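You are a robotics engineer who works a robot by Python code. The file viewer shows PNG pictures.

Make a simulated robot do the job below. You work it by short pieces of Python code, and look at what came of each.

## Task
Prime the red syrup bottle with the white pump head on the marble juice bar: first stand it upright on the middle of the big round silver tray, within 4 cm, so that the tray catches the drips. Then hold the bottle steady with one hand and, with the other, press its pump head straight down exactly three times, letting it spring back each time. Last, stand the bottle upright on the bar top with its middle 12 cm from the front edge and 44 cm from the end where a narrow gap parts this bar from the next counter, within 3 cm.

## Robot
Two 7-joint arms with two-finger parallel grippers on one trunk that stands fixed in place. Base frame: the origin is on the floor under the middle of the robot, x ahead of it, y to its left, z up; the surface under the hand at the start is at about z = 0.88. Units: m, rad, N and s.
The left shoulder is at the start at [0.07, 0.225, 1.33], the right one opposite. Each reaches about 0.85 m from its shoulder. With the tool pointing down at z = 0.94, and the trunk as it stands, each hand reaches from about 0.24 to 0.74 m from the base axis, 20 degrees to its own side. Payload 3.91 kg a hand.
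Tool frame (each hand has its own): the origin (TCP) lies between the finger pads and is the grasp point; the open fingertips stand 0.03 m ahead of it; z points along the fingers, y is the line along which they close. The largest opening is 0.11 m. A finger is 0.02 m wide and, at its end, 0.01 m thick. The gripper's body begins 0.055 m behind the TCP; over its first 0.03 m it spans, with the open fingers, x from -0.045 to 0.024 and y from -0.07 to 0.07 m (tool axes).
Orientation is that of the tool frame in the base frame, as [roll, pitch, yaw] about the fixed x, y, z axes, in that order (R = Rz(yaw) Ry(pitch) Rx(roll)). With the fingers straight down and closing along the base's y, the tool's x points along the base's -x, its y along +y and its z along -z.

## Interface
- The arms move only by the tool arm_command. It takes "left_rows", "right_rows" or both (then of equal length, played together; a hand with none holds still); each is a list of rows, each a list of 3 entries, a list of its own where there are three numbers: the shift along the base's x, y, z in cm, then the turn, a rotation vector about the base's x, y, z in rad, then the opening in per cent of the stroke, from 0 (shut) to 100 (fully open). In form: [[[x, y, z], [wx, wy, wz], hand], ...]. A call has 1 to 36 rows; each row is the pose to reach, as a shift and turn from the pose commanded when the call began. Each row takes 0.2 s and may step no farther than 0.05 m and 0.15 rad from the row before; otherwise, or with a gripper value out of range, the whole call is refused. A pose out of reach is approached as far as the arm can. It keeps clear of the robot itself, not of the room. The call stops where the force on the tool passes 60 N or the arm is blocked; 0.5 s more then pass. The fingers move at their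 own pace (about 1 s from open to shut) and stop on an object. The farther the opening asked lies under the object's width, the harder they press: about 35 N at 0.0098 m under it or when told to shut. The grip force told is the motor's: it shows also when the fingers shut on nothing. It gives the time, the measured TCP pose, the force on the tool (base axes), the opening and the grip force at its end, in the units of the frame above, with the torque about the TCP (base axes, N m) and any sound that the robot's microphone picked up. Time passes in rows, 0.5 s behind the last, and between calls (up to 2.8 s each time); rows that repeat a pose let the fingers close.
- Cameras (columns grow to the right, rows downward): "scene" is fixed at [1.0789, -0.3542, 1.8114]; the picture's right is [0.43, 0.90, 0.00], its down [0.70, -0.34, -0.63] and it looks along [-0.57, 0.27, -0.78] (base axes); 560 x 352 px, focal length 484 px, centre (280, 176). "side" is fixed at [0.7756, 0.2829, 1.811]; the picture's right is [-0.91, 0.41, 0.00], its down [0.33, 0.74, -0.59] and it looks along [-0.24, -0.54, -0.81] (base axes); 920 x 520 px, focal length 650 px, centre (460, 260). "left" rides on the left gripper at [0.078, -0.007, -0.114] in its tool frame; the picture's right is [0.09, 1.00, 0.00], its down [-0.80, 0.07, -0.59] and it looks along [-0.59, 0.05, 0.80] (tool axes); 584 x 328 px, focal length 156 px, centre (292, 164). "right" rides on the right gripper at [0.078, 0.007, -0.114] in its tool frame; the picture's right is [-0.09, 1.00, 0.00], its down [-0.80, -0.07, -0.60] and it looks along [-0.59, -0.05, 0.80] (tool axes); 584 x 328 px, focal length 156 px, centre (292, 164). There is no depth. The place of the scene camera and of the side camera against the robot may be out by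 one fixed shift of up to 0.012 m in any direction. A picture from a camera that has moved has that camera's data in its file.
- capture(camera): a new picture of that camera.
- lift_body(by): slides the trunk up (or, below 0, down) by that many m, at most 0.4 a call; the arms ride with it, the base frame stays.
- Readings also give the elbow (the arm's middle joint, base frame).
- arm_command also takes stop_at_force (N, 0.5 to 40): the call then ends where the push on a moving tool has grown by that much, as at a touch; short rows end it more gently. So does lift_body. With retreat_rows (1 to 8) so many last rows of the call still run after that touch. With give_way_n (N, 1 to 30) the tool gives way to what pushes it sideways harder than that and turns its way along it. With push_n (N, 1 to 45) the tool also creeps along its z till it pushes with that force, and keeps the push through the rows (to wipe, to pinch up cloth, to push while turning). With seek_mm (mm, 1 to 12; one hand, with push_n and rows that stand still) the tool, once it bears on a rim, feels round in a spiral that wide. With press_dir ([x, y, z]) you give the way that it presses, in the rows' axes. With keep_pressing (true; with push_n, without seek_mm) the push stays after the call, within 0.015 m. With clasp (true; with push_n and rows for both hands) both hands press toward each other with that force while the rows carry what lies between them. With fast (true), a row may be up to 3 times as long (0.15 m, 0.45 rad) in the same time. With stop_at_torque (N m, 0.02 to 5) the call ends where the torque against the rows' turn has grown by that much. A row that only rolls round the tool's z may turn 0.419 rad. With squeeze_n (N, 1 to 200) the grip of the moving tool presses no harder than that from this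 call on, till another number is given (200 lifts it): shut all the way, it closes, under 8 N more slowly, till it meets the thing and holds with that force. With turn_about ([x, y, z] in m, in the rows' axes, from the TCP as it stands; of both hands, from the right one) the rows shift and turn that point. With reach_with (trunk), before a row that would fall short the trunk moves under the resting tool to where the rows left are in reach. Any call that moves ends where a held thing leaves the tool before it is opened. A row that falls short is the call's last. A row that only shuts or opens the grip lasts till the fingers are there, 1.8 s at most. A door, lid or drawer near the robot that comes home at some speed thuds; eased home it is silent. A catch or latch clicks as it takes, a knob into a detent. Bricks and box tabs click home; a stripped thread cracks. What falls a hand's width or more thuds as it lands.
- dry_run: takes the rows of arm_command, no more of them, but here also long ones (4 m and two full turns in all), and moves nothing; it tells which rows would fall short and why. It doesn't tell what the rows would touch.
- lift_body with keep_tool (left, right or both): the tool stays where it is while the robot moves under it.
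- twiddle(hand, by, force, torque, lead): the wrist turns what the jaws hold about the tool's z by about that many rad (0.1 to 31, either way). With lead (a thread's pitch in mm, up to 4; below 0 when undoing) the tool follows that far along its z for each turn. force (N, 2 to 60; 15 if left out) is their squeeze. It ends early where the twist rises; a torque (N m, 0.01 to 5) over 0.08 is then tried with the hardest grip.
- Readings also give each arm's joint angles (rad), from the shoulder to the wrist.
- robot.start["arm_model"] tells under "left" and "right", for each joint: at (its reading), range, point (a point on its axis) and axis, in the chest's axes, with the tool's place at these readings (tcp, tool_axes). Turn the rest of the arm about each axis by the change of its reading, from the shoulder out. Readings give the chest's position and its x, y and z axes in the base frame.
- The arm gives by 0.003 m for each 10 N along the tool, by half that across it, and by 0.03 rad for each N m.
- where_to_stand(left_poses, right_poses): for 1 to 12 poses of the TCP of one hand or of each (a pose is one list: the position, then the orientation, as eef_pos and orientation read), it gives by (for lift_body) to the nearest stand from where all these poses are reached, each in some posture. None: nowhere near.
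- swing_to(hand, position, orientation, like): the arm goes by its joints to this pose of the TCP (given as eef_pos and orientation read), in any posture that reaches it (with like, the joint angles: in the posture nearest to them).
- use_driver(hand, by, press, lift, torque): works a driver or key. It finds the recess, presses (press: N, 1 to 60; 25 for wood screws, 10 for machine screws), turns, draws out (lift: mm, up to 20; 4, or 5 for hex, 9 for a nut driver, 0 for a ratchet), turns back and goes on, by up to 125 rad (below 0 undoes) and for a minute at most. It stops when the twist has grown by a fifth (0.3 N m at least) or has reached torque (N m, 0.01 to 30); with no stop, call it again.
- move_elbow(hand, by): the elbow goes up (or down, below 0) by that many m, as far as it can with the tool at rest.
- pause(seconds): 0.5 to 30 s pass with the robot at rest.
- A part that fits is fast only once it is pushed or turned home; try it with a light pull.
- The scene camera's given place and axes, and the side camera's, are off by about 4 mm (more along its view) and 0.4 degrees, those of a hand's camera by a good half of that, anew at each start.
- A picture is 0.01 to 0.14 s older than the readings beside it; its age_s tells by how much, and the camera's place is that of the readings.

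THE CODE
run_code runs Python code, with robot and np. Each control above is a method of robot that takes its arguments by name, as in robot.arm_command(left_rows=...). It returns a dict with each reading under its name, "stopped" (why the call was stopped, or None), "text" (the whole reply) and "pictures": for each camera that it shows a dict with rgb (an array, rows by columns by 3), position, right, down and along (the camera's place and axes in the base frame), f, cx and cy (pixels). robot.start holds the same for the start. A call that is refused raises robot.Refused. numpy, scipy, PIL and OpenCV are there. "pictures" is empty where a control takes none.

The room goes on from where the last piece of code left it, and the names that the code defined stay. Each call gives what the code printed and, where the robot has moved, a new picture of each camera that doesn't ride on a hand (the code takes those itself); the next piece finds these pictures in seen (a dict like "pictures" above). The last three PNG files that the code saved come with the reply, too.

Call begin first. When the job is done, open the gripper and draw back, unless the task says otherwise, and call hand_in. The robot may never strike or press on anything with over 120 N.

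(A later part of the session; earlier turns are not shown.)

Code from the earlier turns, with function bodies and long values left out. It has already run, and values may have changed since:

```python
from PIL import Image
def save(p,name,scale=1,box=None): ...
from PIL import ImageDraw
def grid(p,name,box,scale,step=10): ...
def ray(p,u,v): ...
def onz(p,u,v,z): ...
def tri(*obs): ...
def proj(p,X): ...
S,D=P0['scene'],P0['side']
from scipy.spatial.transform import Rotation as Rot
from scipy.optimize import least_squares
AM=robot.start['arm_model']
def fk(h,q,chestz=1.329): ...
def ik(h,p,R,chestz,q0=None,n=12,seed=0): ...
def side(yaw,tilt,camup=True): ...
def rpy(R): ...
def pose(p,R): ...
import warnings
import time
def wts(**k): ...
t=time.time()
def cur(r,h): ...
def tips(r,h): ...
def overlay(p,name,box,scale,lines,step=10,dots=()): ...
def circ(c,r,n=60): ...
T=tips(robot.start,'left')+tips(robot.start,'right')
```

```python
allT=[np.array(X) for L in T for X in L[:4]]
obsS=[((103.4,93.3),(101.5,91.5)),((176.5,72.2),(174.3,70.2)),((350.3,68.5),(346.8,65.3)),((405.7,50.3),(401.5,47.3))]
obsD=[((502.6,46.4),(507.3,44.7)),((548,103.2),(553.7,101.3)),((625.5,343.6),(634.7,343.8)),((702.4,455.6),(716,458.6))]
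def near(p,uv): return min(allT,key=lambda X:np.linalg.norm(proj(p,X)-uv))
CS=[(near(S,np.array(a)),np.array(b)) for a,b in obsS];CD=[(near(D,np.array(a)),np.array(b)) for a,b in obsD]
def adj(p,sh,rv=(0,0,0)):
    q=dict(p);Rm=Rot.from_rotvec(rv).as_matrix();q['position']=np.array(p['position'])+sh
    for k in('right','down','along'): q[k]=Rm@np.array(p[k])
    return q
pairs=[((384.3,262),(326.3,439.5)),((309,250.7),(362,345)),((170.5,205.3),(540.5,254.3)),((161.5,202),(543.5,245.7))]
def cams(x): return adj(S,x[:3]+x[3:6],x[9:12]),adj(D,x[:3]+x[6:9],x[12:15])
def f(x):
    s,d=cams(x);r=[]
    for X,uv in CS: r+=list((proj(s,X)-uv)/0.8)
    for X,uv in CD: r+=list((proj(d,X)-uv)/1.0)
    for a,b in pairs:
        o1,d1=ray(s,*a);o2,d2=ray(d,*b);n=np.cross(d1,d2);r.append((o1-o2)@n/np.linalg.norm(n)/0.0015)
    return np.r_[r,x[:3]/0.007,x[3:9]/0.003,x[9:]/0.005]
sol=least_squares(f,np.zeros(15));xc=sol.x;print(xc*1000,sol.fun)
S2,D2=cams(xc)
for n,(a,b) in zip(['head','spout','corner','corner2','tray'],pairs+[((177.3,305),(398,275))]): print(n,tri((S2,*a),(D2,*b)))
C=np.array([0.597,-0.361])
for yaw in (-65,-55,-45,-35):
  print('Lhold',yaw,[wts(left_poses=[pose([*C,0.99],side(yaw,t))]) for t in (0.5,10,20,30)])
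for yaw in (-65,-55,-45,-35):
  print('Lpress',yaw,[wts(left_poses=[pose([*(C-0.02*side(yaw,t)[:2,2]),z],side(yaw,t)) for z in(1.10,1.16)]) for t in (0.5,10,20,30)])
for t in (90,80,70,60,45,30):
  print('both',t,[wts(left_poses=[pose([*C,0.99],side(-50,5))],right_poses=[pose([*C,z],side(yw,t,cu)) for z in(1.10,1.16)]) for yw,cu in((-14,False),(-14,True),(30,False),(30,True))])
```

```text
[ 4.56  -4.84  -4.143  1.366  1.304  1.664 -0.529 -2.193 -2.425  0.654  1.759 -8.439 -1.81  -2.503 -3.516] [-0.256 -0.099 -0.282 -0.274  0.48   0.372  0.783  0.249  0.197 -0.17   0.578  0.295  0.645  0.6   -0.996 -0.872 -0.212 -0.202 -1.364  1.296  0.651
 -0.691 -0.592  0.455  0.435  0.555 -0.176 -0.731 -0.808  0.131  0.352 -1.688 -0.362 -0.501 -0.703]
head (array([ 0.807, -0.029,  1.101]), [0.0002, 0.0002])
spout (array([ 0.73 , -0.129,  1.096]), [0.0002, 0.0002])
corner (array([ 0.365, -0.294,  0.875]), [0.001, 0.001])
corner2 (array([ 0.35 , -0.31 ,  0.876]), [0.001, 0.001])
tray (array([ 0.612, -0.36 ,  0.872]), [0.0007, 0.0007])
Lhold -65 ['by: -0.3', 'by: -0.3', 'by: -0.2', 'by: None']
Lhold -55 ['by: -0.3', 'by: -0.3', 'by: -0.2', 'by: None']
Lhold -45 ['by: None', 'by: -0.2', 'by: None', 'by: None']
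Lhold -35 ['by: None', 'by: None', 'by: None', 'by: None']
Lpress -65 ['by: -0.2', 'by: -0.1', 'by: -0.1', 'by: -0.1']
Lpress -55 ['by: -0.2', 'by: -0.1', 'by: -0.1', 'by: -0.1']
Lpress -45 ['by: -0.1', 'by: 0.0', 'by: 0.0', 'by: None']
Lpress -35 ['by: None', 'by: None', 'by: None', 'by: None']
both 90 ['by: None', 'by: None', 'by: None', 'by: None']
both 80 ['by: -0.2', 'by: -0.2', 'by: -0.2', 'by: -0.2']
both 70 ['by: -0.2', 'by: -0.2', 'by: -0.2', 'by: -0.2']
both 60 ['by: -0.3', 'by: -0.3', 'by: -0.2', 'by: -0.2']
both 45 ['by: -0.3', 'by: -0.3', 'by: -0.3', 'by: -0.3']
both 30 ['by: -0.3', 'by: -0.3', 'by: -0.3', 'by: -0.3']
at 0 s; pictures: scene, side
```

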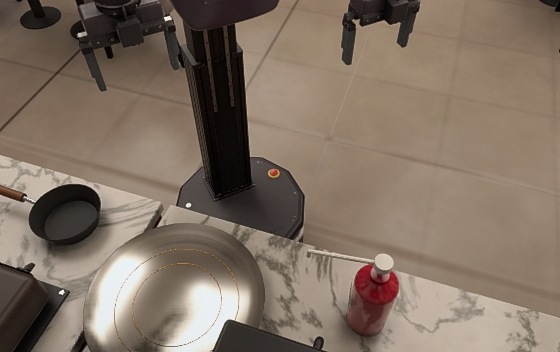

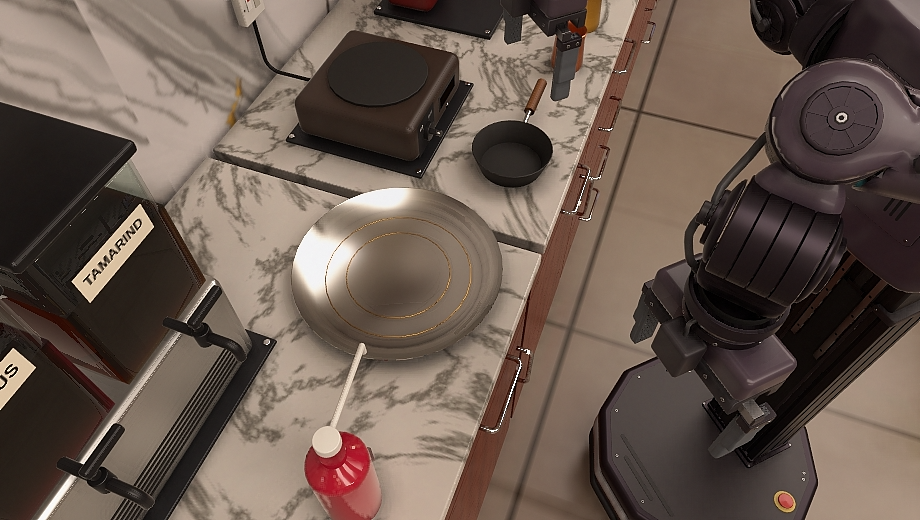

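```python
print('disp corner',tri((S2,228,320),(D2,136,143)))
print('tap tip',tri((S2,319.5,339),(D2,167,321)), tri((S2,319.5,339),(D2,212,290)))
print('plate corner',onz(D2,276,341,0.88), onz(D2,170,519,0.88))
C=np.array([0.612,-0.36])
def marg(h,q):
    rg=np.array(AM[h]['range']);return np.minimum(q-rg[:,0],rg[:,1]-q)
for yaw in(-55,-62,-70):
  for t in(8,15):
    e,q=ik('left',np.r_[C,0.99],side(yaw,t),1.13,q0=np.array([1.365,-0.247,-1.55,1.057,-0.054,-0.5,-1.711]),n=1)[0]
    print('L',yaw,t,round(e,3),q,marg('left',q).min().round(2),fk('left',q,1.13)[2][3])
for yaw in(-14,15):
 for t in(80,70,60):
  for cu in (False,True):
    sols=[(e,q) for e,q in ik('right',np.r_[C,1.15],side(yaw,t,cu),1.13,n=8) if e<0.01]
    sols.sort(key=lambda s:-marg('right',s[1]).min())
    for e,q in sols[:1]: print('R',yaw,t,cu,q,marg('right',q).min().round(2),fk('right',q,1.13)[2][3])
```

```text
disp corner (array([ 0.882, -0.318,  1.331]), [0.0006, 0.0006])
tap tip (array([ 0.911, -0.203,  1.187]), [0.0138, 0.0138]) (array([ 0.882, -0.212,  1.181]), [0.0146, 0.0146])
plate corner [ 0.839 -0.317  0.88 ] [ 1.044 -0.107  0.88 ]
L -55 8 0.001 [ 1.304 -0.326 -1.563  0.806  0.008 -0.186 -1.793] 0.08 [0.338 0.112 1.058]
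L -55 15 0.001 [ 1.367 -0.342 -1.533  0.79  -0.169 -0.208 -1.733] 0.06 [0.34  0.107 1.076]
L -62 8 0.001 [ 1.319 -0.321 -1.559  0.751 -0.03  -0.009 -1.798] 0.08 [0.34  0.113 1.062]
L -62 15 0.001 [ 1.389 -0.339 -1.55   0.734 -0.189 -0.029 -1.741] 0.06 [0.342 0.108 1.082]
L -70 8 0.001 [ 1.343 -0.348 -1.573  0.636 -0.061  0.216 -1.793] 0.05 [0.338 0.105 1.069]
L -70 15 0.001 [ 1.422 -0.368 -1.603  0.619 -0.191  0.203 -1.727] 0.03 [0.34 0.1  1.09]
R -14 80 False [ 2.426  0.035  2.467  0.968  1.198  1.088 -2.229] 0.1 [ 0.277 -0.246  1.347]
R -14 70 False [ 2.439 -0.186  2.214  1.211  1.173  0.718 -2.356] 0.22 [ 0.271 -0.183  1.351]
R -14 70 True [ 2.49   0.557 -2.42   1.141 -1.36   0.577 -0.909] 0.11 [ 0.24 -0.37  1.33]
R -14 60 False [-0.539  2.461  0.699  1.4   -1.198  0.383  2.403] 0.1 [ 0.206 -0.402  1.33 ]
R -14 60 True [ 2.485  0.752 -2.219  1.356 -1.345  0.26  -0.817] 0.12 [ 0.219 -0.417  1.306]
R 15 80 False [ 2.412  0.129  2.542  0.896  1.271  1.127 -2.658] 0.02 [ 0.279 -0.273  1.341]
R 15 70 False [ 2.442 -0.032  2.284  1.109  1.292  0.731 -2.778] 0.17 [ 0.273 -0.229  1.353]
R 15 70 True [ 2.474  0.616 -2.4    1.093 -1.329  0.702 -1.446] 0.14 [ 0.237 -0.386  1.32 ]
R 15 60 False [-0.505  2.382  0.629  1.367 -1.043  0.603  1.914] 0.18 [ 0.192 -0.421  1.321]
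R 15 60 True [-0.492  2.392  0.601  1.373 -1.019  0.616 -1.213] 0.17 [ 0.191 -0.419  1.324]
at 0 s; pictures: none, as the robot has not moved
```

```python
def brief(r):
    print('stopped:',r.get('stopped'),'t',r.get('time_s'))
    for h in('left','right'):
        if h+'_eef_pos' in r: print(h,r[h+'_eef_pos'],r[h+'_orientation'],'F',r[h+'_force'],'T',r[h+'_torque'],'op',r[h+'_opening'],r[h+'_finger_force'],'q',r[h+'_joint angles'],'el',r[h+'_elbow'])
    print('chest',r.get('chest position'))
B=np.array([0.807,-0.029]);Rg=side(-30,10)
pp=np.r_[B,0.99]-0.22*Rg[:,2]+[0,0,0.24]
e,q=ik('left',pp,Rg,1.329,q0=np.array([1.355,0.5,-1.454,1.6,-0.044,-0.499,-1.716]),n=1)[0];print(pp,e,q,fk('left',q)[2][3])
r=robot.swing_to(hand='left',position=pp.tolist(),orientation=rpy(Rg),like=q.tolist());print(r['text'])
L1=robot.capture(camera='left')['pictures']['left'];save(L1,'l.png',2)
```

```text
[0.619 0.079 1.268] 7.748816194015123e-05 [ 1.153  0.948 -1.133  2.    -0.288 -0.511 -1.677] [0.247 0.46  1.26 ]
time_s: 5.7
left_eef_pos: [0.6201, 0.078, 1.2686]
left_orientation: [3.108, -1.395, -0.487]
left_force: [0.3, 0.6, 0.0]
left_torque: [0.0, 0.0, 0.01]
left_opening: 0.1099
left_finger_force: 0.1
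left_joint angles: [1.328, 0.993, -1.333, 2.021, -0.223, -0.506, -1.592]
left_elbow: [0.2442, 0.4656, 1.2911]
right_eef_pos: [0.4234, -0.2869, 1.3328]
right_orientation: [3.14, 0.0, -3.14]
right_force: [-0.4, -0.6, 0.4]
right_torque: [0.01, -0.02, 0.04]
right_opening: 0.1101
right_finger_force: 0.0
right_joint angles: [-0.209, 2.513, 0.569, 1.817, -1.464, 0.927, 2.258]
right_elbow: [0.1356, -0.3935, 1.5719]
trunk travel left (down, up): [-0.825, 0.115]
chest position: [0.0049, -0.0004, 1.3308]
chest axes: [[1.0, 0.0, -0.0037], [0.0, 1.0, 0.0001], [0.0037, -0.0001, 1.0]]
at 6 s; pictures: scene, side, l.png
```

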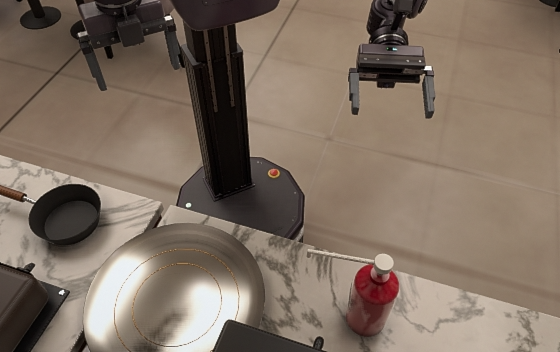

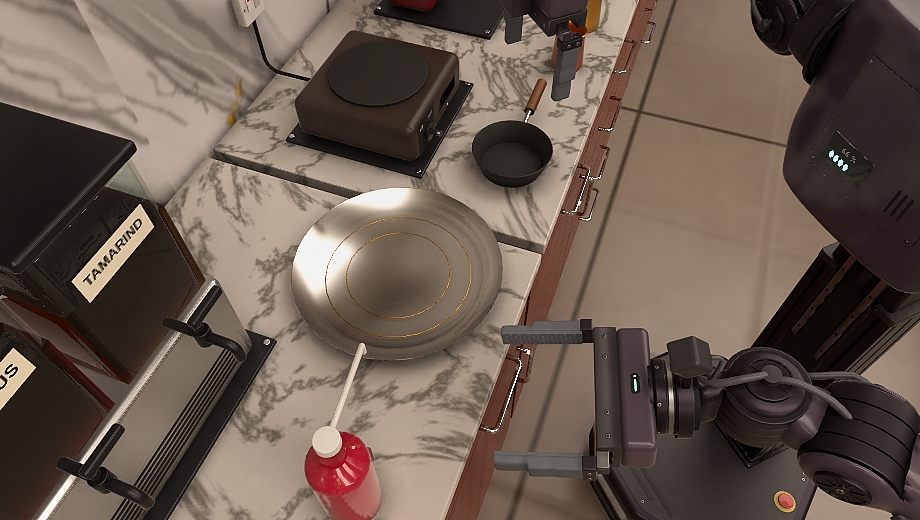

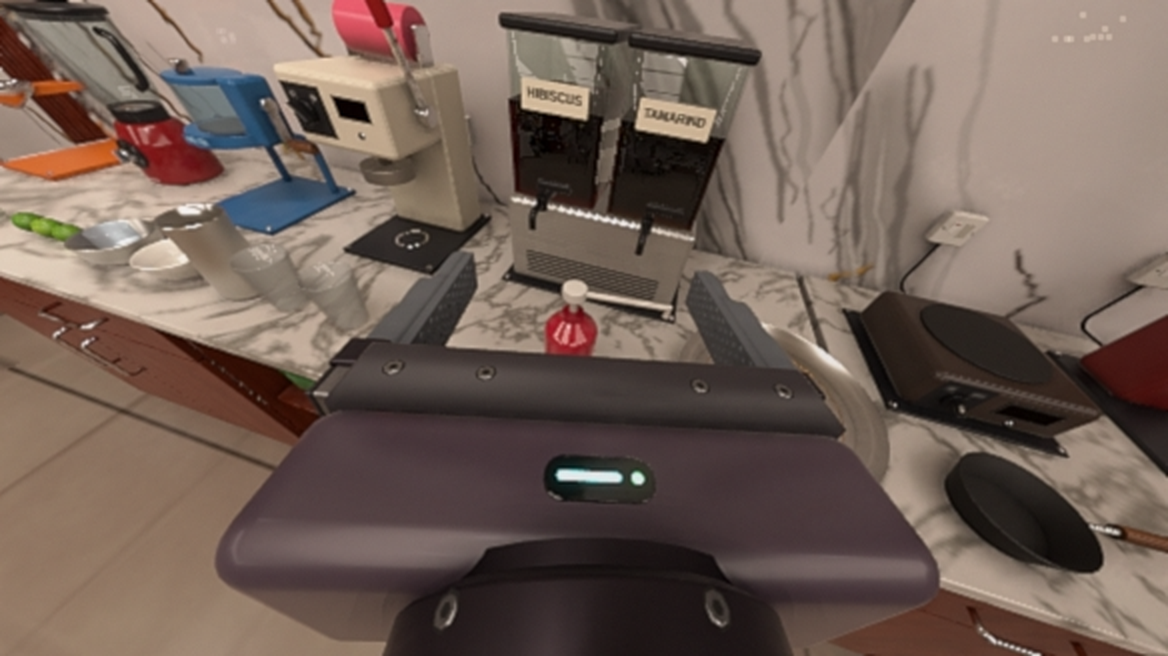

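```python
qp=np.array([2.439,-0.186,2.214,1.211,1.173,0.718,-2.356])
for yaw in(-14,-30,-45):
  for t in(70,80):
    for name,p in(('park',[0.46,-0.42,1.28]),('above',[0.60,-0.355,1.18]),('low',[0.60,-0.355,1.10])):
      for q0 in (qp,np.array([2.49,0.557,-2.42,1.141,-1.36,0.577,-0.909])):
        cu=q0[2]<0
        e,q=ik('right',np.array(p),side(yaw,t,cu),1.14,q0=q0,n=1)[0];print(yaw,t,name,cu,round(e,3),q,marg('right',q).min().round(2),fk('right',q,1.14)[2][3])
```

```text
-14 70 park False 0.0 [ 2.872 -0.138  2.133  1.426  1.269  1.024 -2.543] 0.1 [ 0.159 -0.199  1.427]
-14 70 park True 0.583 [ 2.967  0.735 -2.566  1.381 -1.466  0.628 -1.009] 0.0 [ 0.126 -0.416  1.364]
-14 70 above False 0.0 [ 2.499 -0.193  2.234  1.233  1.181  0.764 -2.354] 0.21 [ 0.257 -0.181  1.372]
-14 70 above True 0.001 [ 2.554  0.535 -2.459  1.164 -1.372  0.626 -0.903] 0.09 [ 0.229 -0.365  1.353]
-14 70 low False 0.001 [ 2.384 -0.296  2.185  1.419  1.095  0.556 -2.468] 0.11 [ 0.278 -0.151  1.345]
-14 70 low True 0.001 [ 2.42   0.719 -2.298  1.35  -1.338  0.379 -0.805] 0.13 [ 0.235 -0.41   1.309]
-14 80 park False 0.001 [ 2.913  0.069  2.392  1.274  1.213  1.372 -2.415] 0.05 [ 0.151 -0.257  1.428]
-14 80 park True 0.781 [ 2.967  0.745 -2.566  1.401 -1.466  0.671 -0.985] 0.0 [ 0.125 -0.418  1.362]
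-14 80 above False 0.001 [ 2.487  0.03   2.491  1.001  1.197  1.134 -2.226] 0.07 [ 0.264 -0.244  1.369]
-14 80 above True 0.098 [ 2.475  0.401 -2.566  0.957 -1.466  0.848 -1.064] 0.0 [ 0.256 -0.33   1.351]
-14 80 low False 0.0 [ 2.364 -0.133  2.294  1.199  1.18   0.82  -2.339] 0.27 [ 0.289 -0.198  1.345]
-14 80 low True 0.001 [ 2.404  0.519 -2.5    1.134 -1.352  0.704 -0.911] 0.07 [ 0.26  -0.362  1.328]
-30 70 park False 0.001 [ 2.84  -0.211  2.103  1.446  1.223  1.031 -2.309] 0.13 [ 0.167 -0.177  1.421]
-30 70 park True 0.639 [ 2.967  0.711 -2.566  1.419 -1.466  0.566 -0.713] 0.0 [ 0.126 -0.411  1.369]
-30 70 above False 0.001 [ 2.485 -0.24   2.226  1.232  1.134  0.817 -2.089] 0.16 [ 0.259 -0.167  1.368]
-30 70 above True 0.001 [ 2.55   0.45  -2.525  1.139 -1.388  0.641 -0.633] 0.04 [ 0.236 -0.343  1.361]
-30 70 low False 0.001 [ 2.382 -0.34   2.199  1.421  1.024  0.618 -2.201] 0.06 [ 0.276 -0.138  1.342]
-30 70 low True 0.001 [ 2.433  0.63  -2.369  1.329 -1.352  0.392 -0.514] 0.11 [ 0.243 -0.389  1.322]
-30 80 park False 0.001 [ 2.901  0.024  2.37   1.29   1.175  1.369 -2.182] 0.07 [ 0.154 -0.244  1.428]
-30 80 park True 0.816 [ 2.967  0.732 -2.566  1.419 -1.466  0.641 -0.701] 0.0 [ 0.126 -0.416  1.365]
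-30 80 above False 0.001 [ 2.485  0.004  2.488  1.009  1.158  1.161 -1.972] 0.08 [ 0.265 -0.237  1.369]
-30 80 above True 0.135 [ 2.48   0.392 -2.566  0.979 -1.466  0.812 -0.769] 0.0 [ 0.255 -0.328  1.353]
-30 80 low False 0.0 [ 2.363 -0.155  2.3    1.203  1.143  0.853 -2.073] 0.25 [ 0.288 -0.192  1.345]
-30 80 low True 0.001 [ 2.402  0.475 -2.532  1.121 -1.361  0.712 -0.635] 0.03 [ 0.265 -0.35   1.331]
-45 70 park False 0.001 [ 2.813 -0.252  2.097  1.441  1.185  1.073 -2.071] 0.15 [ 0.173 -0.165  1.417]
-45 70 park True 0.719 [ 2.967  0.692 -2.566  1.454 -1.466  0.52  -0.437] 0.0 [ 0.127 -0.406  1.372]
-45 70 above False 0.001 [ 2.466 -0.255  2.234  1.196  1.11   0.899 -1.819] 0.15 [ 0.263 -0.163  1.363]
-45 70 above True 0.001 [ 2.512  0.363 -2.566  1.062 -1.45   0.667 -0.431] 0.0 [ 0.25  -0.319  1.361]
-45 70 low False 0.001 [ 2.366 -0.36   2.207  1.391  0.987  0.7   -1.932] 0.04 [ 0.278 -0.132  1.337]
-45 70 low True 0.001 [ 2.433  0.526 -2.45   1.28  -1.367  0.448 -0.261] 0.1 [ 0.254 -0.363  1.333]
-45 80 park False 0.001 [ 2.891 -0.001  2.369  1.294  1.137  1.389 -1.953] 0.08 [ 0.157 -0.237  1.428]
-45 80 park True 0.864 [ 2.967  0.721 -2.566  1.435 -1.466  0.619 -0.434] 0.0 [ 0.126 -0.413  1.367]
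-45 80 above False 0.001 [ 2.48  -0.002  2.508  0.999  1.121  1.212 -1.727] 0.06 [ 0.266 -0.235  1.368]
-45 80 above True 0.189 [ 2.484  0.385 -2.566  1.    -1.466  0.784 -0.495] 0.0 [ 0.255 -0.326  1.354]
-45 80 low False 0.0 [ 2.358 -0.161  2.312  1.188  1.122  0.9   -1.809] 0.24 [ 0.289 -0.19   1.343]
-45 80 low True 0.001 [ 2.388  0.426 -2.566  1.087 -1.383  0.736 -0.395] 0.0 [ 0.271 -0.337  1.332]
at 6 s; pictures: none, as the robot has not moved
```

```python
Rp=side(-14,75,False);pk=np.array([0.53,-0.40,1.45])
e,q=ik('right',pk,Rp,1.33,q0=qp,n=1)[0];print(e,q,marg('right',q))
r=robot.arm_command(right_rows=[[[0,0,0],[0,0,0],0]]*2)
try:
    r=robot.swing_to(hand='right',position=pk.tolist(),orientation=rpy(Rp),like=q.tolist())
except robot.Refused as ex: print('refused',ex)
brief(r)
R1=robot.capture(camera='right')['pictures']['right'];save(R1,'r.png',2)
```

```text
0.0005205710480919851 [ 2.738  0.021  2.372  1.159  1.223  1.171 -2.358] [0.229 0.422 0.194 1.124 0.244 0.836 0.644]
refused it found no way there; nothing moved
stopped: None t 7.9
left [0.6202, 0.0782, 1.2686] [3.108, -1.395, -0.487] F [-1.2, 0.4, -0.2] T [-0.01, -0.03, -0.02] op 0.1099 0.0 q [1.328, 0.993, -1.333, 2.021, -0.225, -0.506, -1.592] el [0.2442, 0.4656, 1.2911]
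right [0.4233, -0.2869, 1.3313] [-3.139, -0.001, -3.14] F [-0.5, 0.4, -0.4] T [0.02, 0.01, -0.04] op 0.0 27.5 q [-0.208, 2.513, 0.569, 1.819, -1.466, 0.927, 2.258] el [0.1385, -0.3908, 1.5683]
chest [0.0048, -0.0004, 1.3308]
at 8 s; pictures: scene, side, r.png
```

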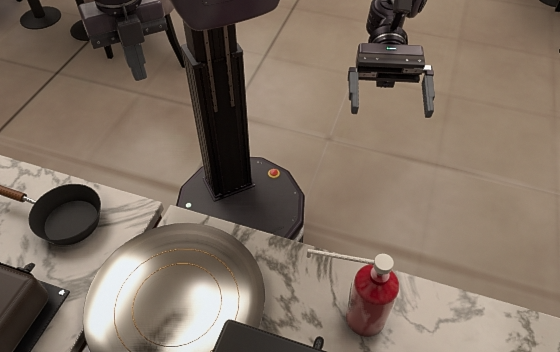

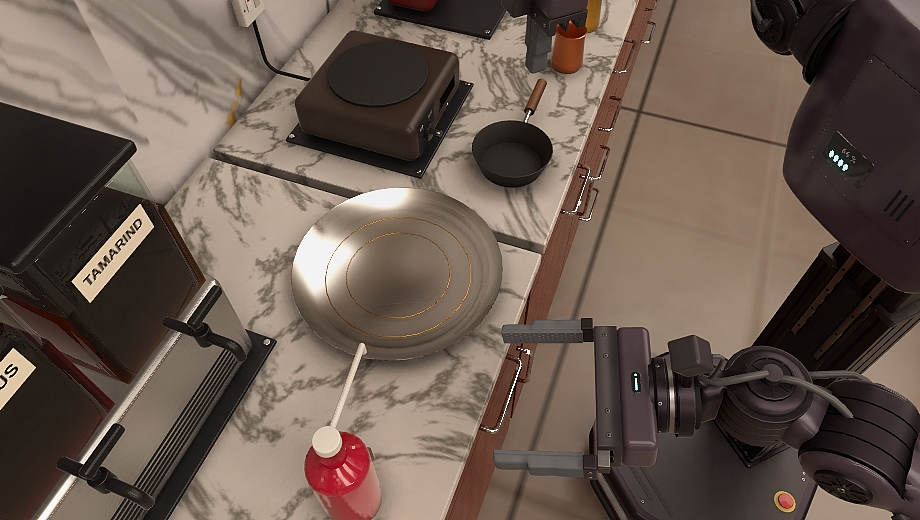

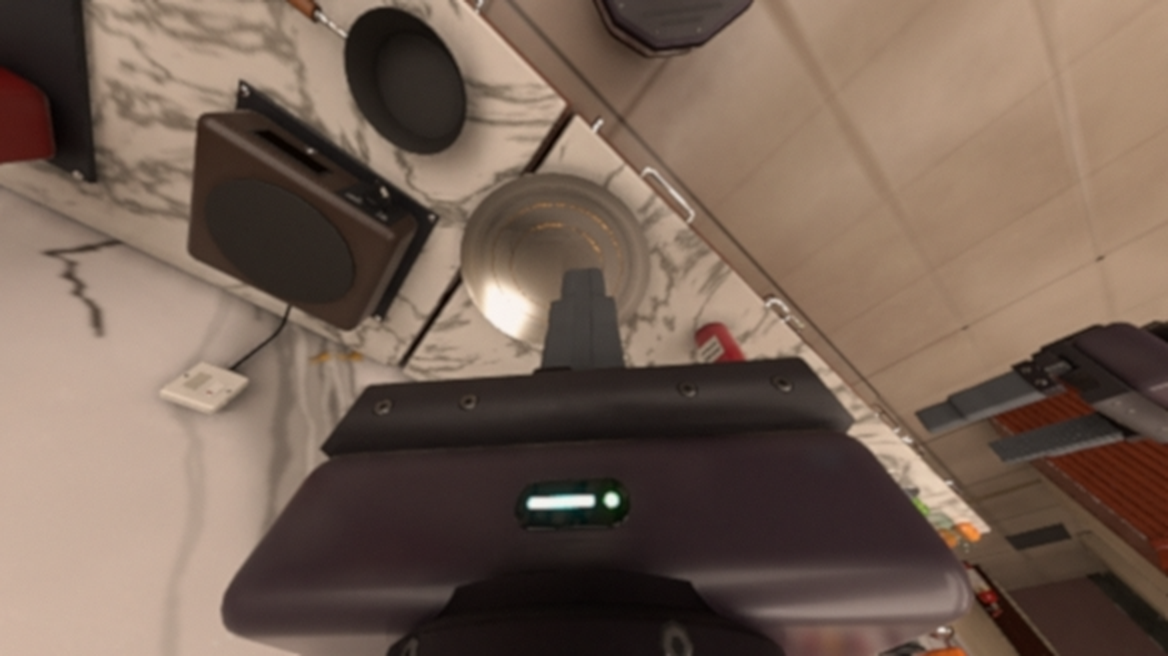

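```python
qc=np.array(r['right_joint angles'])
for cz in (1.14,1.18):
 for yaw in(0,20,40,60):
  for t in(60,68,75):
    o=[]
    for p in ([0.603,-0.355,1.16],[0.603,-0.355,1.10]):
        e,q=ik('right',np.array(p),side(yaw,t,False),cz,q0=np.array([-0.5,2.38,0.63,1.37,-1.04,0.6,1.9]),n=1)[0];o.append((round(e,3),marg('right',q).min().round(2)))
    print(cz,yaw,t,o,q)
qt=np.array([2.738,0.021,2.372,1.159,1.223,1.171,-2.358])
for s in np.linspace(0,1,11):
    p,Rm,pts=fk('right',qc+(qt-qc)*s,1.33);print(round(s,1),p,Rm[:,2],pts[3],pts[5])
```

```text
1.14 0 60 [(np.float64(0.001), np.float64(0.17)), (np.float64(0.001), np.float64(0.26))] [-0.548  2.307  0.658  1.568 -1.045  0.332  2.239]
1.14 0 68 [(np.float64(0.001), np.float64(0.04)), (np.float64(0.001), np.float64(0.14))] [-0.601  2.427  0.641  1.421 -1.12   0.504  2.187]
1.14 0 75 [(np.float64(0.041), np.float64(0.0)), (np.float64(0.001), np.float64(0.02))] [-0.652  2.548  0.592  1.276 -1.182  0.672  2.118]
1.14 20 60 [(np.float64(0.001), np.float64(0.2)), (np.float64(0.0), np.float64(0.29))] [-0.533  2.273  0.602  1.512 -0.946  0.513  1.885]
1.14 20 68 [(np.float64(0.001), np.float64(0.05)), (np.float64(0.001), np.float64(0.16))] [-0.593  2.409  0.593  1.381 -1.044  0.644  1.838]
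1.14 20 75 [(np.float64(0.037), np.float64(0.0)), (np.float64(0.001), np.float64(0.02))] [-0.646  2.542  0.546  1.251 -1.12   0.778  1.775]
1.14 40 60 [(np.float64(0.001), np.float64(0.16)), (np.float64(0.001), np.float64(0.26))] [-0.567  2.303  0.553  1.396 -0.882  0.753  1.535]
1.14 40 68 [(np.float64(0.001), np.float64(0.0)), (np.float64(0.001), np.float64(0.13))] [-0.614  2.44   0.534  1.293 -0.989  0.833  1.482]
1.14 40 75 [(np.float64(0.091), np.float64(0.0)), (np.float64(0.002), np.float64(0.0))] [-0.668  2.566  0.504  1.183 -1.095  0.912  1.406]
1.14 60 60 [(np.float64(0.001), np.float64(0.05)), (np.float64(0.001), np.float64(0.16))] [-0.632  2.402  0.471  1.237 -0.816  1.04   1.205]
1.14 60 68 [(np.float64(0.073), np.float64(0.0)), (np.float64(0.001), np.float64(0.04))] [-0.654  2.528  0.426  1.177 -0.911  1.071  1.149]
1.14 60 75 [(np.float64(0.194), np.float64(0.0)), (np.float64(0.016), np.float64(0.0))] [-0.856  2.566  0.76   0.922 -1.459  0.877  0.745]
1.18 0 60 [(np.float64(0.001), np.float64(0.23)), (np.float64(0.001), np.float64(0.3))] [-0.603  2.264  0.647  1.622 -0.989  0.253  2.258]
1.18 0 68 [(np.float64(0.001), np.float64(0.11)), (np.float64(0.001), np.float64(0.19))] [-0.655  2.377  0.647  1.483 -1.068  0.421  2.219]
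1.18 0 75 [(np.float64(0.002), np.float64(0.0)), (np.float64(0.001), np.float64(0.08))] [-0.705  2.487  0.62   1.346 -1.135  0.578  2.162]
1.18 20 60 [(np.float64(0.001), np.float64(0.27)), (np.float64(0.0), np.float64(0.33))] [-0.582  2.231  0.585  1.567 -0.883  0.439  1.9  ]
1.18 20 68 [(np.float64(0.001), np.float64(0.13)), (np.float64(0.001), np.float64(0.21))] [-0.644  2.356  0.599  1.443 -0.989  0.561  1.866]
1.18 20 75 [(np.float64(0.002), np.float64(0.0)), (np.float64(0.001), np.float64(0.09))] [-0.697  2.479  0.579  1.32  -1.075  0.68   1.814]
1.18 40 60 [(np.float64(0.001), np.float64(0.23)), (np.float64(0.0), np.float64(0.31))] [-0.613  2.258  0.542  1.452 -0.817  0.679  1.552]
1.18 40 68 [(np.float64(0.001), np.float64(0.09)), (np.float64(0.001), np.float64(0.18))] [-0.665  2.383  0.551  1.356 -0.938  0.745  1.508]
1.18 40 75 [(np.float64(0.005), np.float64(0.0)), (np.float64(0.001), np.float64(0.06))] [-0.709  2.504  0.528  1.259 -1.032  0.817  1.458]
1.18 60 60 [(np.float64(0.001), np.float64(0.13)), (np.float64(0.001), np.float64(0.22))] [-0.684  2.348  0.49   1.292 -0.773  0.955  1.214]
1.18 60 68 [(np.float64(0.002), np.float64(0.0)), (np.float64(0.001), np.float64(0.1))] [-0.709  2.461  0.478  1.233 -0.896  0.966  1.154]
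1.18 60 75 [(np.float64(0.071), np.float64(0.0)), (np.float64(0.002), np.float64(0.0))] [-0.738  2.566  0.455  1.173 -0.996  0.983  1.099]
0.0 [ 0.418 -0.285  1.335] [ 0.005 -0.002 -1.   ] [ 0.137 -0.391  1.571] [ 0.417 -0.285  1.525]
0.1 [ 0.423 -0.235  1.512] [ 0.484  0.419 -0.768] [ 0.066 -0.445  1.533] [ 0.331 -0.314  1.658]
0.2 [ 0.3   -0.231  1.702] [ 0.63   0.744 -0.22 ] [ 0.027 -0.487  1.468] [ 0.18  -0.372  1.744]
0.3 [ 0.068 -0.293  1.797] [0.347 0.884 0.314] [ 0.029 -0.514  1.395] [ 0.002 -0.461  1.738]
0.4 [-0.17  -0.411  1.727] [-0.201  0.823  0.531] [ 0.071 -0.524  1.337] [-0.132 -0.567  1.626]
0.5 [-0.291 -0.551  1.515] [-0.706  0.62   0.342] [ 0.138 -0.516  1.312] [-0.157 -0.668  1.451]
0.6 [-0.225 -0.664  1.27 ] [-0.922  0.371 -0.111] [ 0.21  -0.489  1.328] [-0.05  -0.735  1.291]
0.7 [-0.003 -0.712  1.116] [-0.797  0.163 -0.581] [ 0.265 -0.446  1.383] [ 0.149 -0.743  1.227]
0.8 [ 0.267 -0.675  1.121] [-0.456  0.036 -0.889] [ 0.285 -0.388  1.462] [ 0.354 -0.682  1.29 ]
0.9 [ 0.465 -0.561  1.262] [-0.072 -0.023 -0.997] [ 0.261 -0.319  1.542] [ 0.479 -0.556  1.451]
1.0 [ 0.53 -0.4   1.45] [ 0.25  -0.062 -0.966] [ 0.2   -0.243  1.601] [ 0.482 -0.388  1.633]
at 8 s; pictures: none, as the robot has not moved
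```

```python
last=r
grip={'left':100,'right':0}
def mkrows(h,p=None,R=None,d=None,step=0.02,astep=0.08,g=None,n=None,hold=0):
    p0,R0=cur(last,h)
    dp=np.array(d,float) if d is not None else (np.zeros(3) if p is None else np.array(p)-p0)
    w=np.zeros(3) if R is None else Rot.from_matrix(R@R0.T).as_rotvec()
    if n is None: n=int(max(1,np.ceil(np.linalg.norm(dp)/step),np.ceil(np.linalg.norm(w)/astep)))
    g=grip[h] if g is None else g
    s=np.arange(1,n+1)/n
    if n>=6: s=0.5*s+0.5*(1-np.cos(np.pi*s))/2
    rows=[[(dp*100*k).tolist(),(w*k).tolist(),g] for k in s]
    return rows+[rows[-1]]*hold
def mv(h,p=None,R=None,d=None,step=0.02,astep=0.08,g=None,n=None,hold=0,dry=False,q=False,**k):
    global last
    rows=mkrows(h,p,R,d,step,astep,g,n,hold)
    if dry:
        t=robot.dry_run(**{h+'_rows':rows})['text'];print(t);return t
    if g is not None: grip[h]=g
    last=robot.arm_command(**{h+'_rows':rows},**k)
    if not q: brief(last)
    for ln in last['text'].split('\n'):
        if any(s in ln.lower() for s in('sound','short','heard','thud','click')): print('!!',ln)
    return last
def cam(n): return robot.capture(camera=n)['pictures'][n]
mv('right',[0.52,-0.38,1.43],side(5,50,False),dry=True)
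mv('right',[0.52,-0.38,1.43],side(5,50,False))
last=robot.lift_body(by=-0.19);brief(last)
L2=cam('left');R2=cam('right');save(L2,'l.png',2);save(R2,'r.png',2)
```

```text
every row is in reach
stopped: None t 10.3
left [0.6203, 0.0779, 1.2686] [-3.129, -1.394, -0.536] F [-0.3, 0.8, 0.9] T [-0.03, -0.01, 0.0] op 0.1099 0.0 q [1.33, 0.991, -1.335, 2.019, -0.225, -0.506, -1.599] el [0.2455, 0.4651, 1.29]
right [0.5194, -0.3782, 1.4308] [-3.139, 0.7, -3.053] F [-0.2, 0.4, 0.3] T [-0.02, 0.0, 0.0] op 0.0 27.6 q [0.052, 2.231, 0.436, 1.724, -1.131, 0.501, 2.119] el [0.0782, -0.4599, 1.5234]
chest [0.0045, -0.0009, 1.3312]
stopped: None t 13.2
left [0.6199, 0.0775, 1.079] [-3.123, -1.396, -0.539] F [-0.1, -0.5, -0.5] T [0.04, 0.01, -0.01] op 0.1099 0.1 q [1.326, 0.99, -1.333, 2.018, -0.223, -0.506, -1.602] el [0.248, 0.4644, 1.1036]
right [0.5162, -0.3809, 1.2406] [-3.141, 0.7, -3.053] F [-1.5, -1.1, 1.0] T [0.01, -0.06, 0.0] op 0.0 27.6 q [0.054, 2.232, 0.429, 1.728, -1.124, 0.501, 2.122] el [0.0753, -0.4576, 1.332]
chest [0.0039, -0.0001, 1.1417]
at 13 s; pictures: scene, side, l.png, r.png
```

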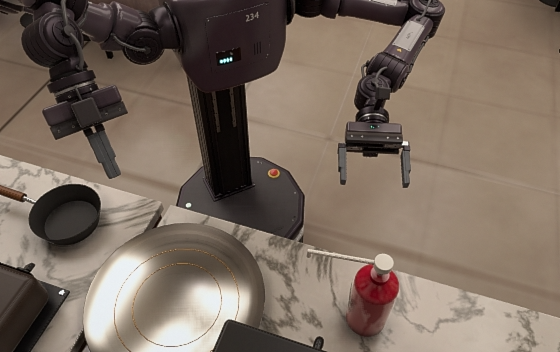

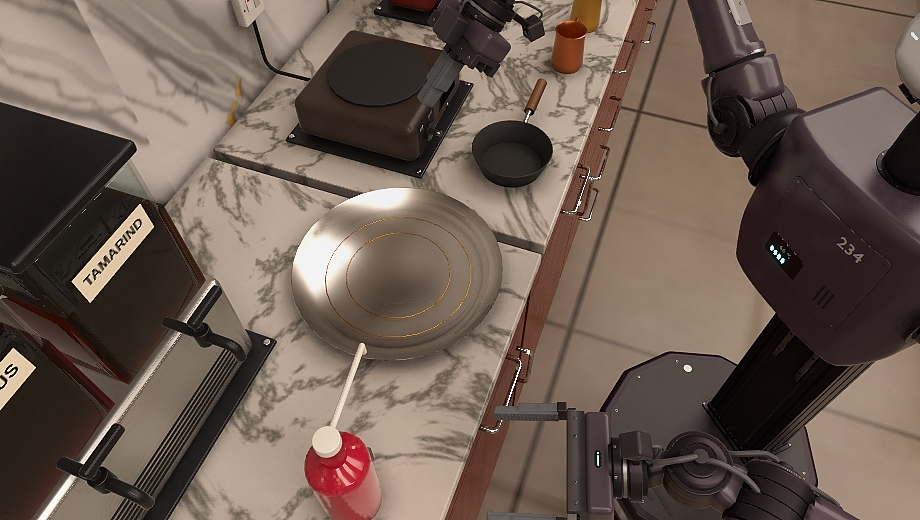

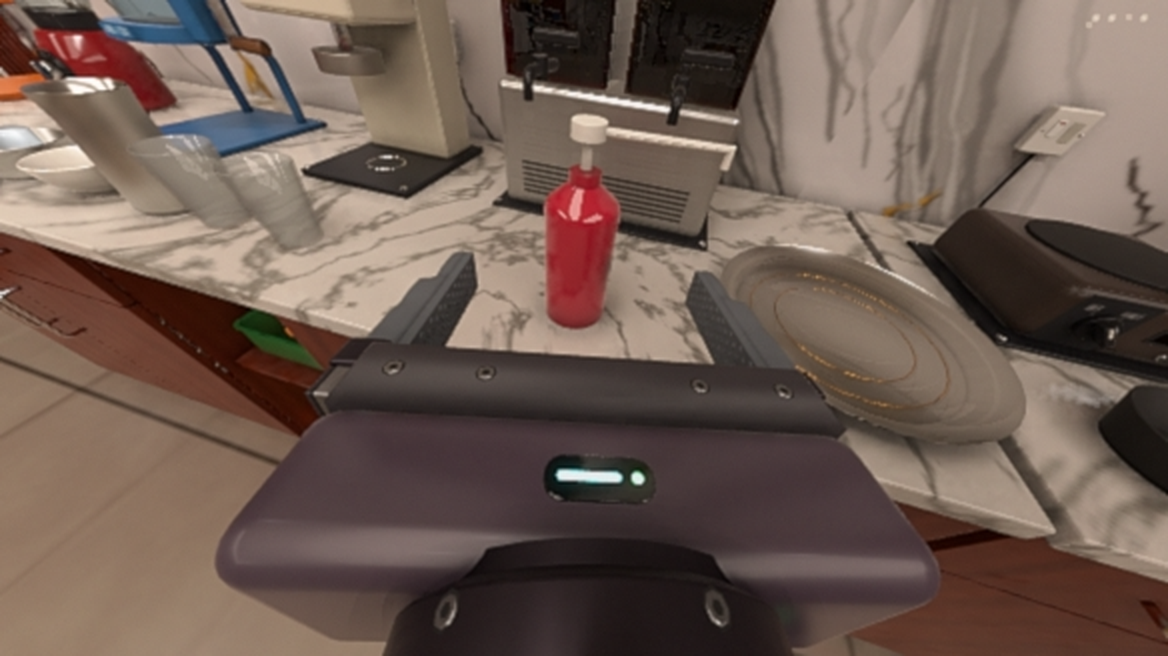

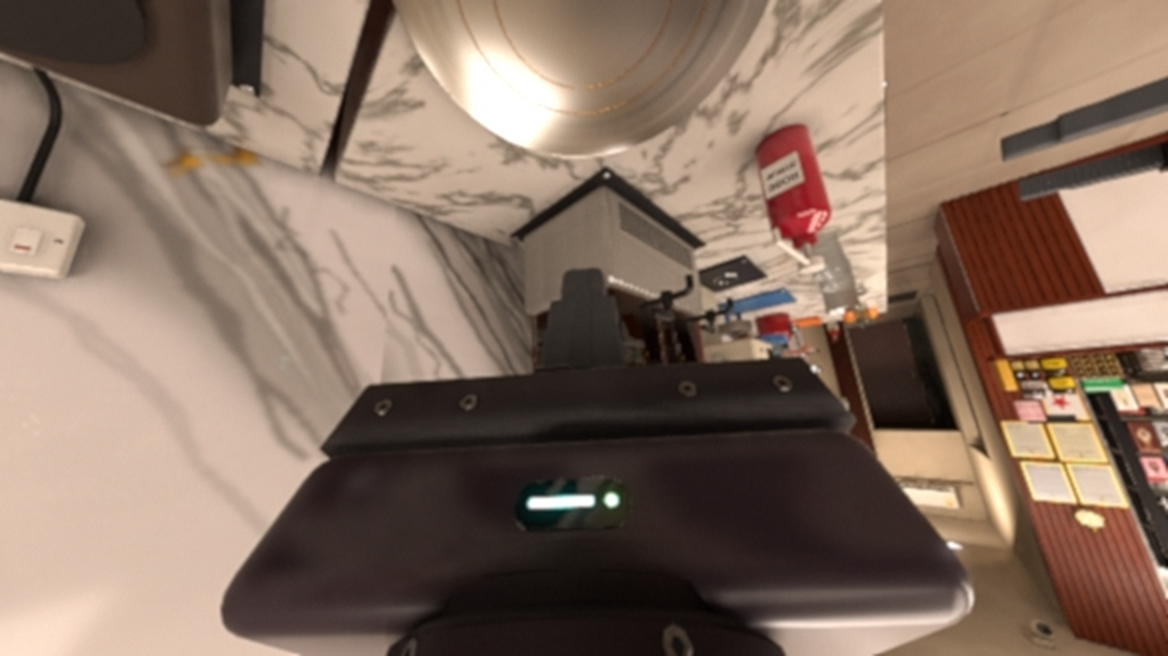

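```python
print('head',tri((S2,384.3,262),(D2,326.3,439.5),(L2,294.7,60)))
print('corner',tri((S2,170.5,205.3),(D2,540.5,254.3),(L2,527.5,263.5)))
def bottle(b,z0=0.875,r=0.038): return [circ([*b,z0],r),circ([*b,z0+0.148],r),circ([*b,z0+0.182],0.0145),circ([*b,z0+0.226],0.0165),circ([*b,z0+0.212],0.0165)]
overlay(L2,'a.png',(240,45,380,175),7,bottle(B))
overlay(S2,'b.png',(330,240,420,345),8,bottle(B))
overlay(D2,'c.png',(290,410,400,520),8,bottle(B))
```

```text
head (array([ 0.807, -0.029,  1.103]), [0.001, 0.0011, 0.0009])
corner (array([ 0.371, -0.293,  0.882]), [0.0016, 0.0041, 0.0029])
at 13 s; pictures: a.png, b.png, c.png
```

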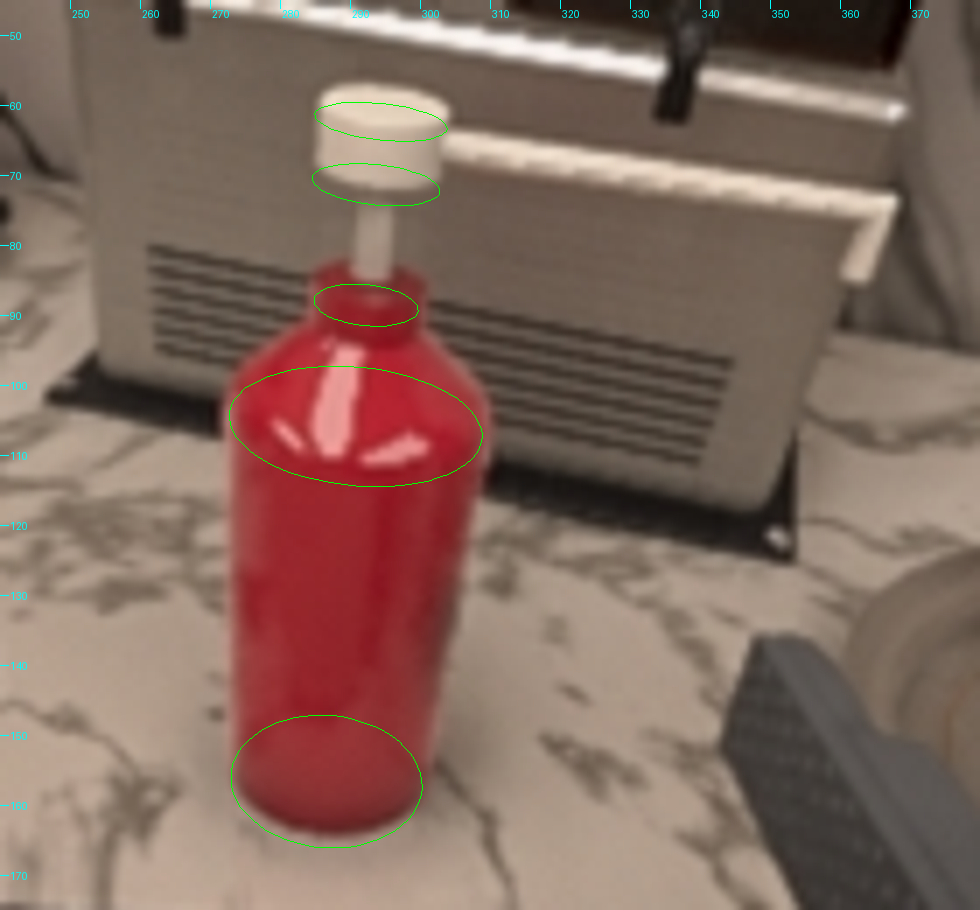

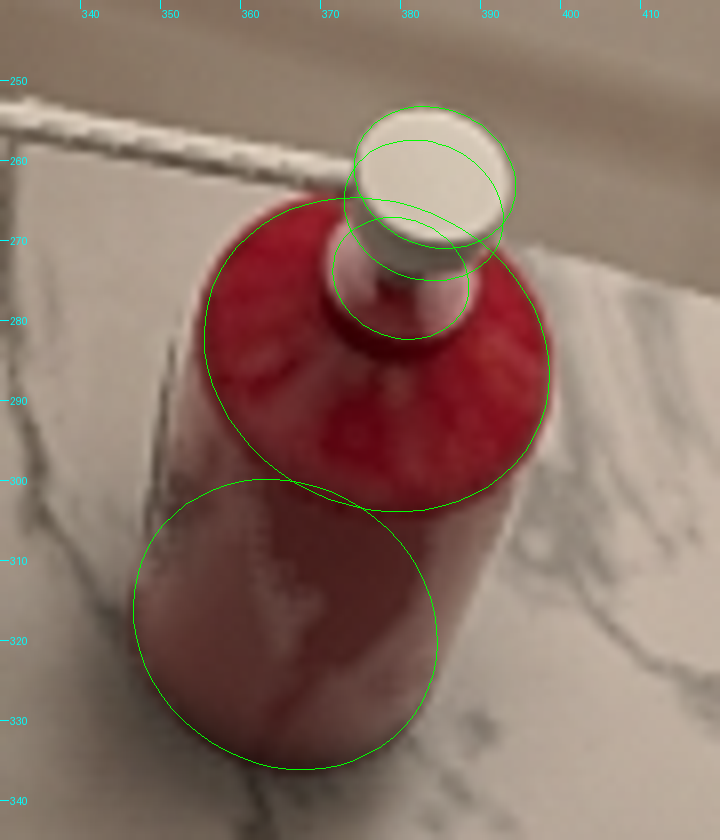

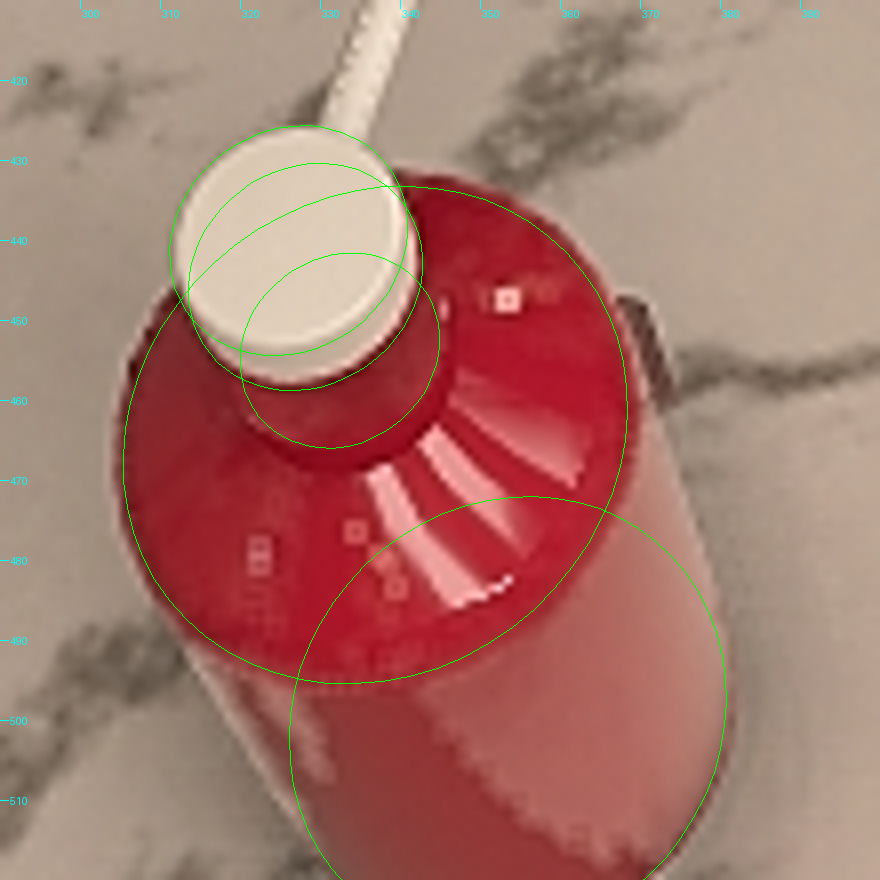

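```python
B=np.array([0.807,-0.0295]);Rg=side(-32,10);G=np.r_[B,0.985]-0.002*Rg[:,2]
mv('left',G-0.095*Rg[:,2],Rg)
for z in (0.99,1.05):
    mv('left',[0.606,-0.352,z],side(-58,10),dry=True,step=0.03)
L3=cam('left');overlay(L3,'a.png',(180,0,420,200),5,bottle(B,0.878,0.0395))
```

```text
stopped: None t 15.4
left [0.7247, 0.0222, 1.0009] [3.125, -1.396, -0.549] F [1.0, 0.1, -0.5] T [0.01, 0.0, -0.01] op 0.1099 0.1 q [1.253, 0.616, -1.421, 1.485, -0.044, -0.309, -1.782] el [0.3137, 0.3803, 1.0634]
right [0.5184, -0.3809, 1.2392] [-3.141, 0.7, -3.053] F [0.2, 0.4, 0.2] T [0.04, -0.02, 0.0] op 0.0 27.0 q [0.056, 2.232, 0.429, 1.728, -1.124, 0.503, 2.121] el [0.0753, -0.4576, 1.332]
chest [0.0043, -0.0001, 1.1412]
every row is in reach
every row is in reach
at 15 s; pictures: scene, side, a.png
```

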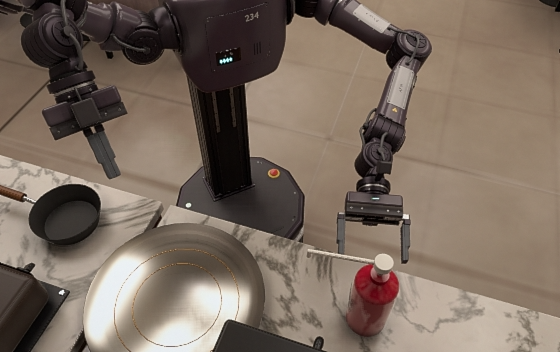

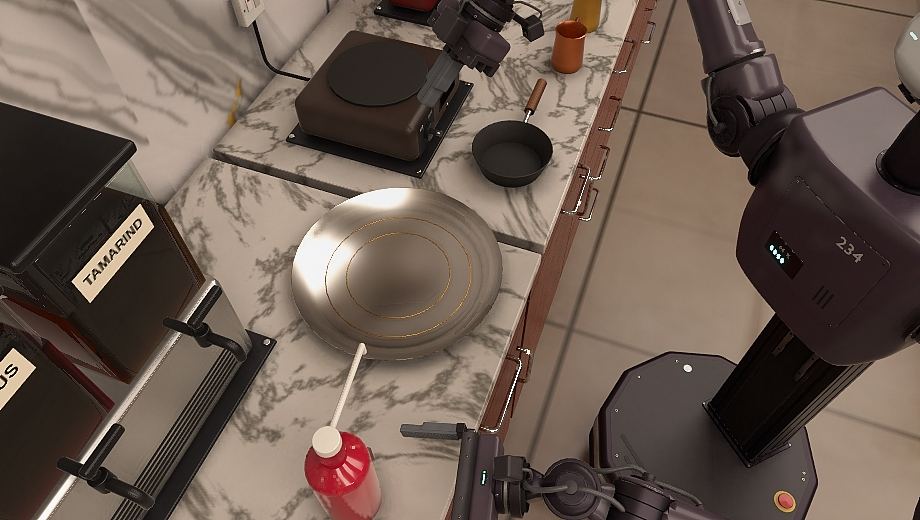

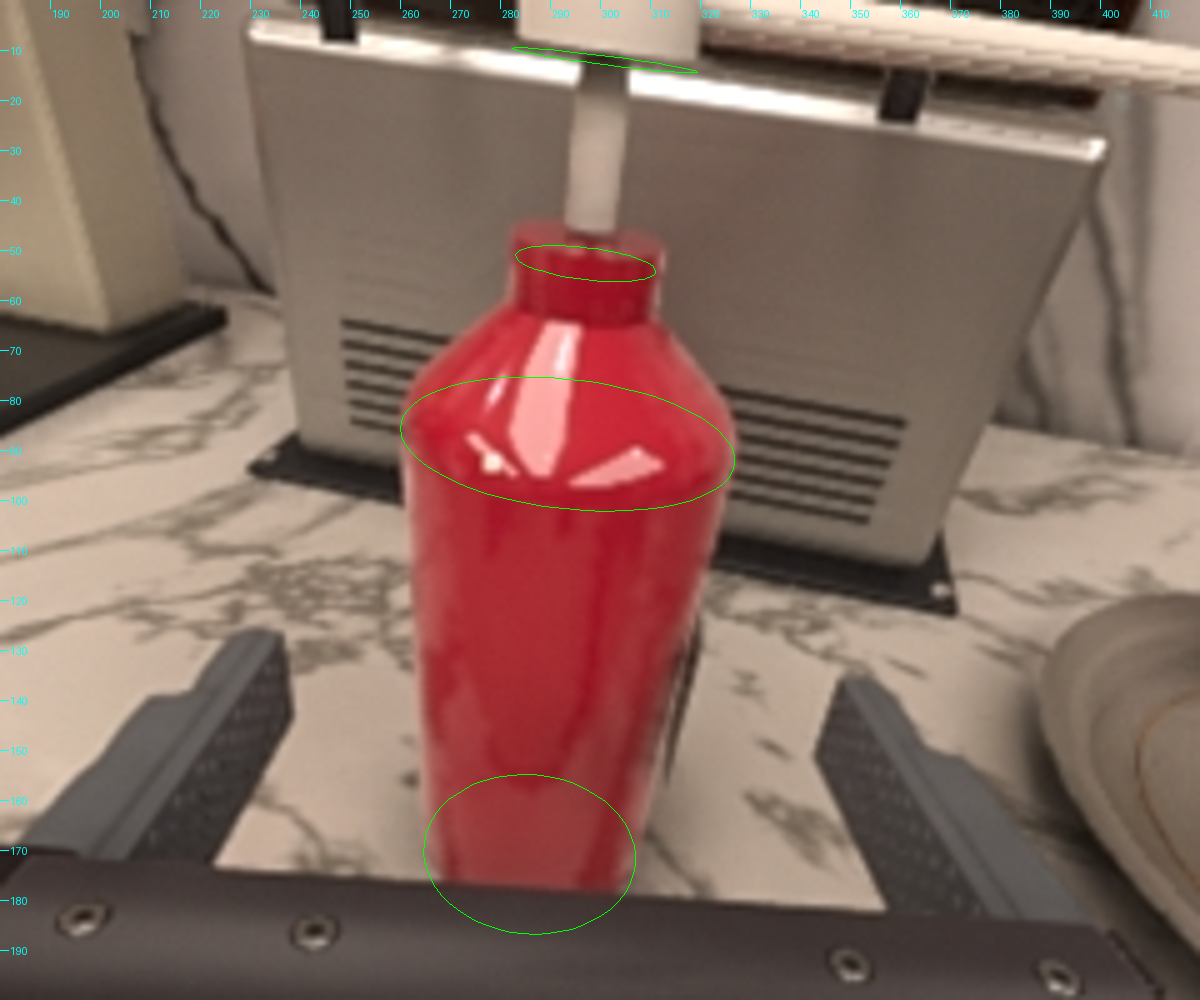

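```python
mv('left',G,Rg,step=0.01,stop_at_force=5)
L4=cam('left');overlay(L4,'a.png',(150,0,450,220),4,bottle(B,0.878,0.0395)[:3]+tips(last,'left'))
```

```text
stopped: None t 20.3
left [0.8055, -0.0286, 0.9855] [3.126, -1.393, -0.54] F [0.9, 0.3, -0.2] T [0.02, 0.02, 0.0] op 0.1099 0.0 q [1.297, 0.267, -1.428, 0.963, -0.044, -0.148, -1.805] el [0.3572, 0.2863, 1.0657]
right [0.5187, -0.381, 1.239] [3.139, 0.698, -3.053] F [-0.5, 0.8, 0.8] T [-0.02, 0.0, 0.0] op 0.0 27.1 q [0.056, 2.232, 0.429, 1.73, -1.126, 0.501, 2.122] el [0.0762, -0.4565, 1.3314]
chest [0.0046, -0.0011, 1.1408]
at 20 s; pictures: scene, side, a.png
```

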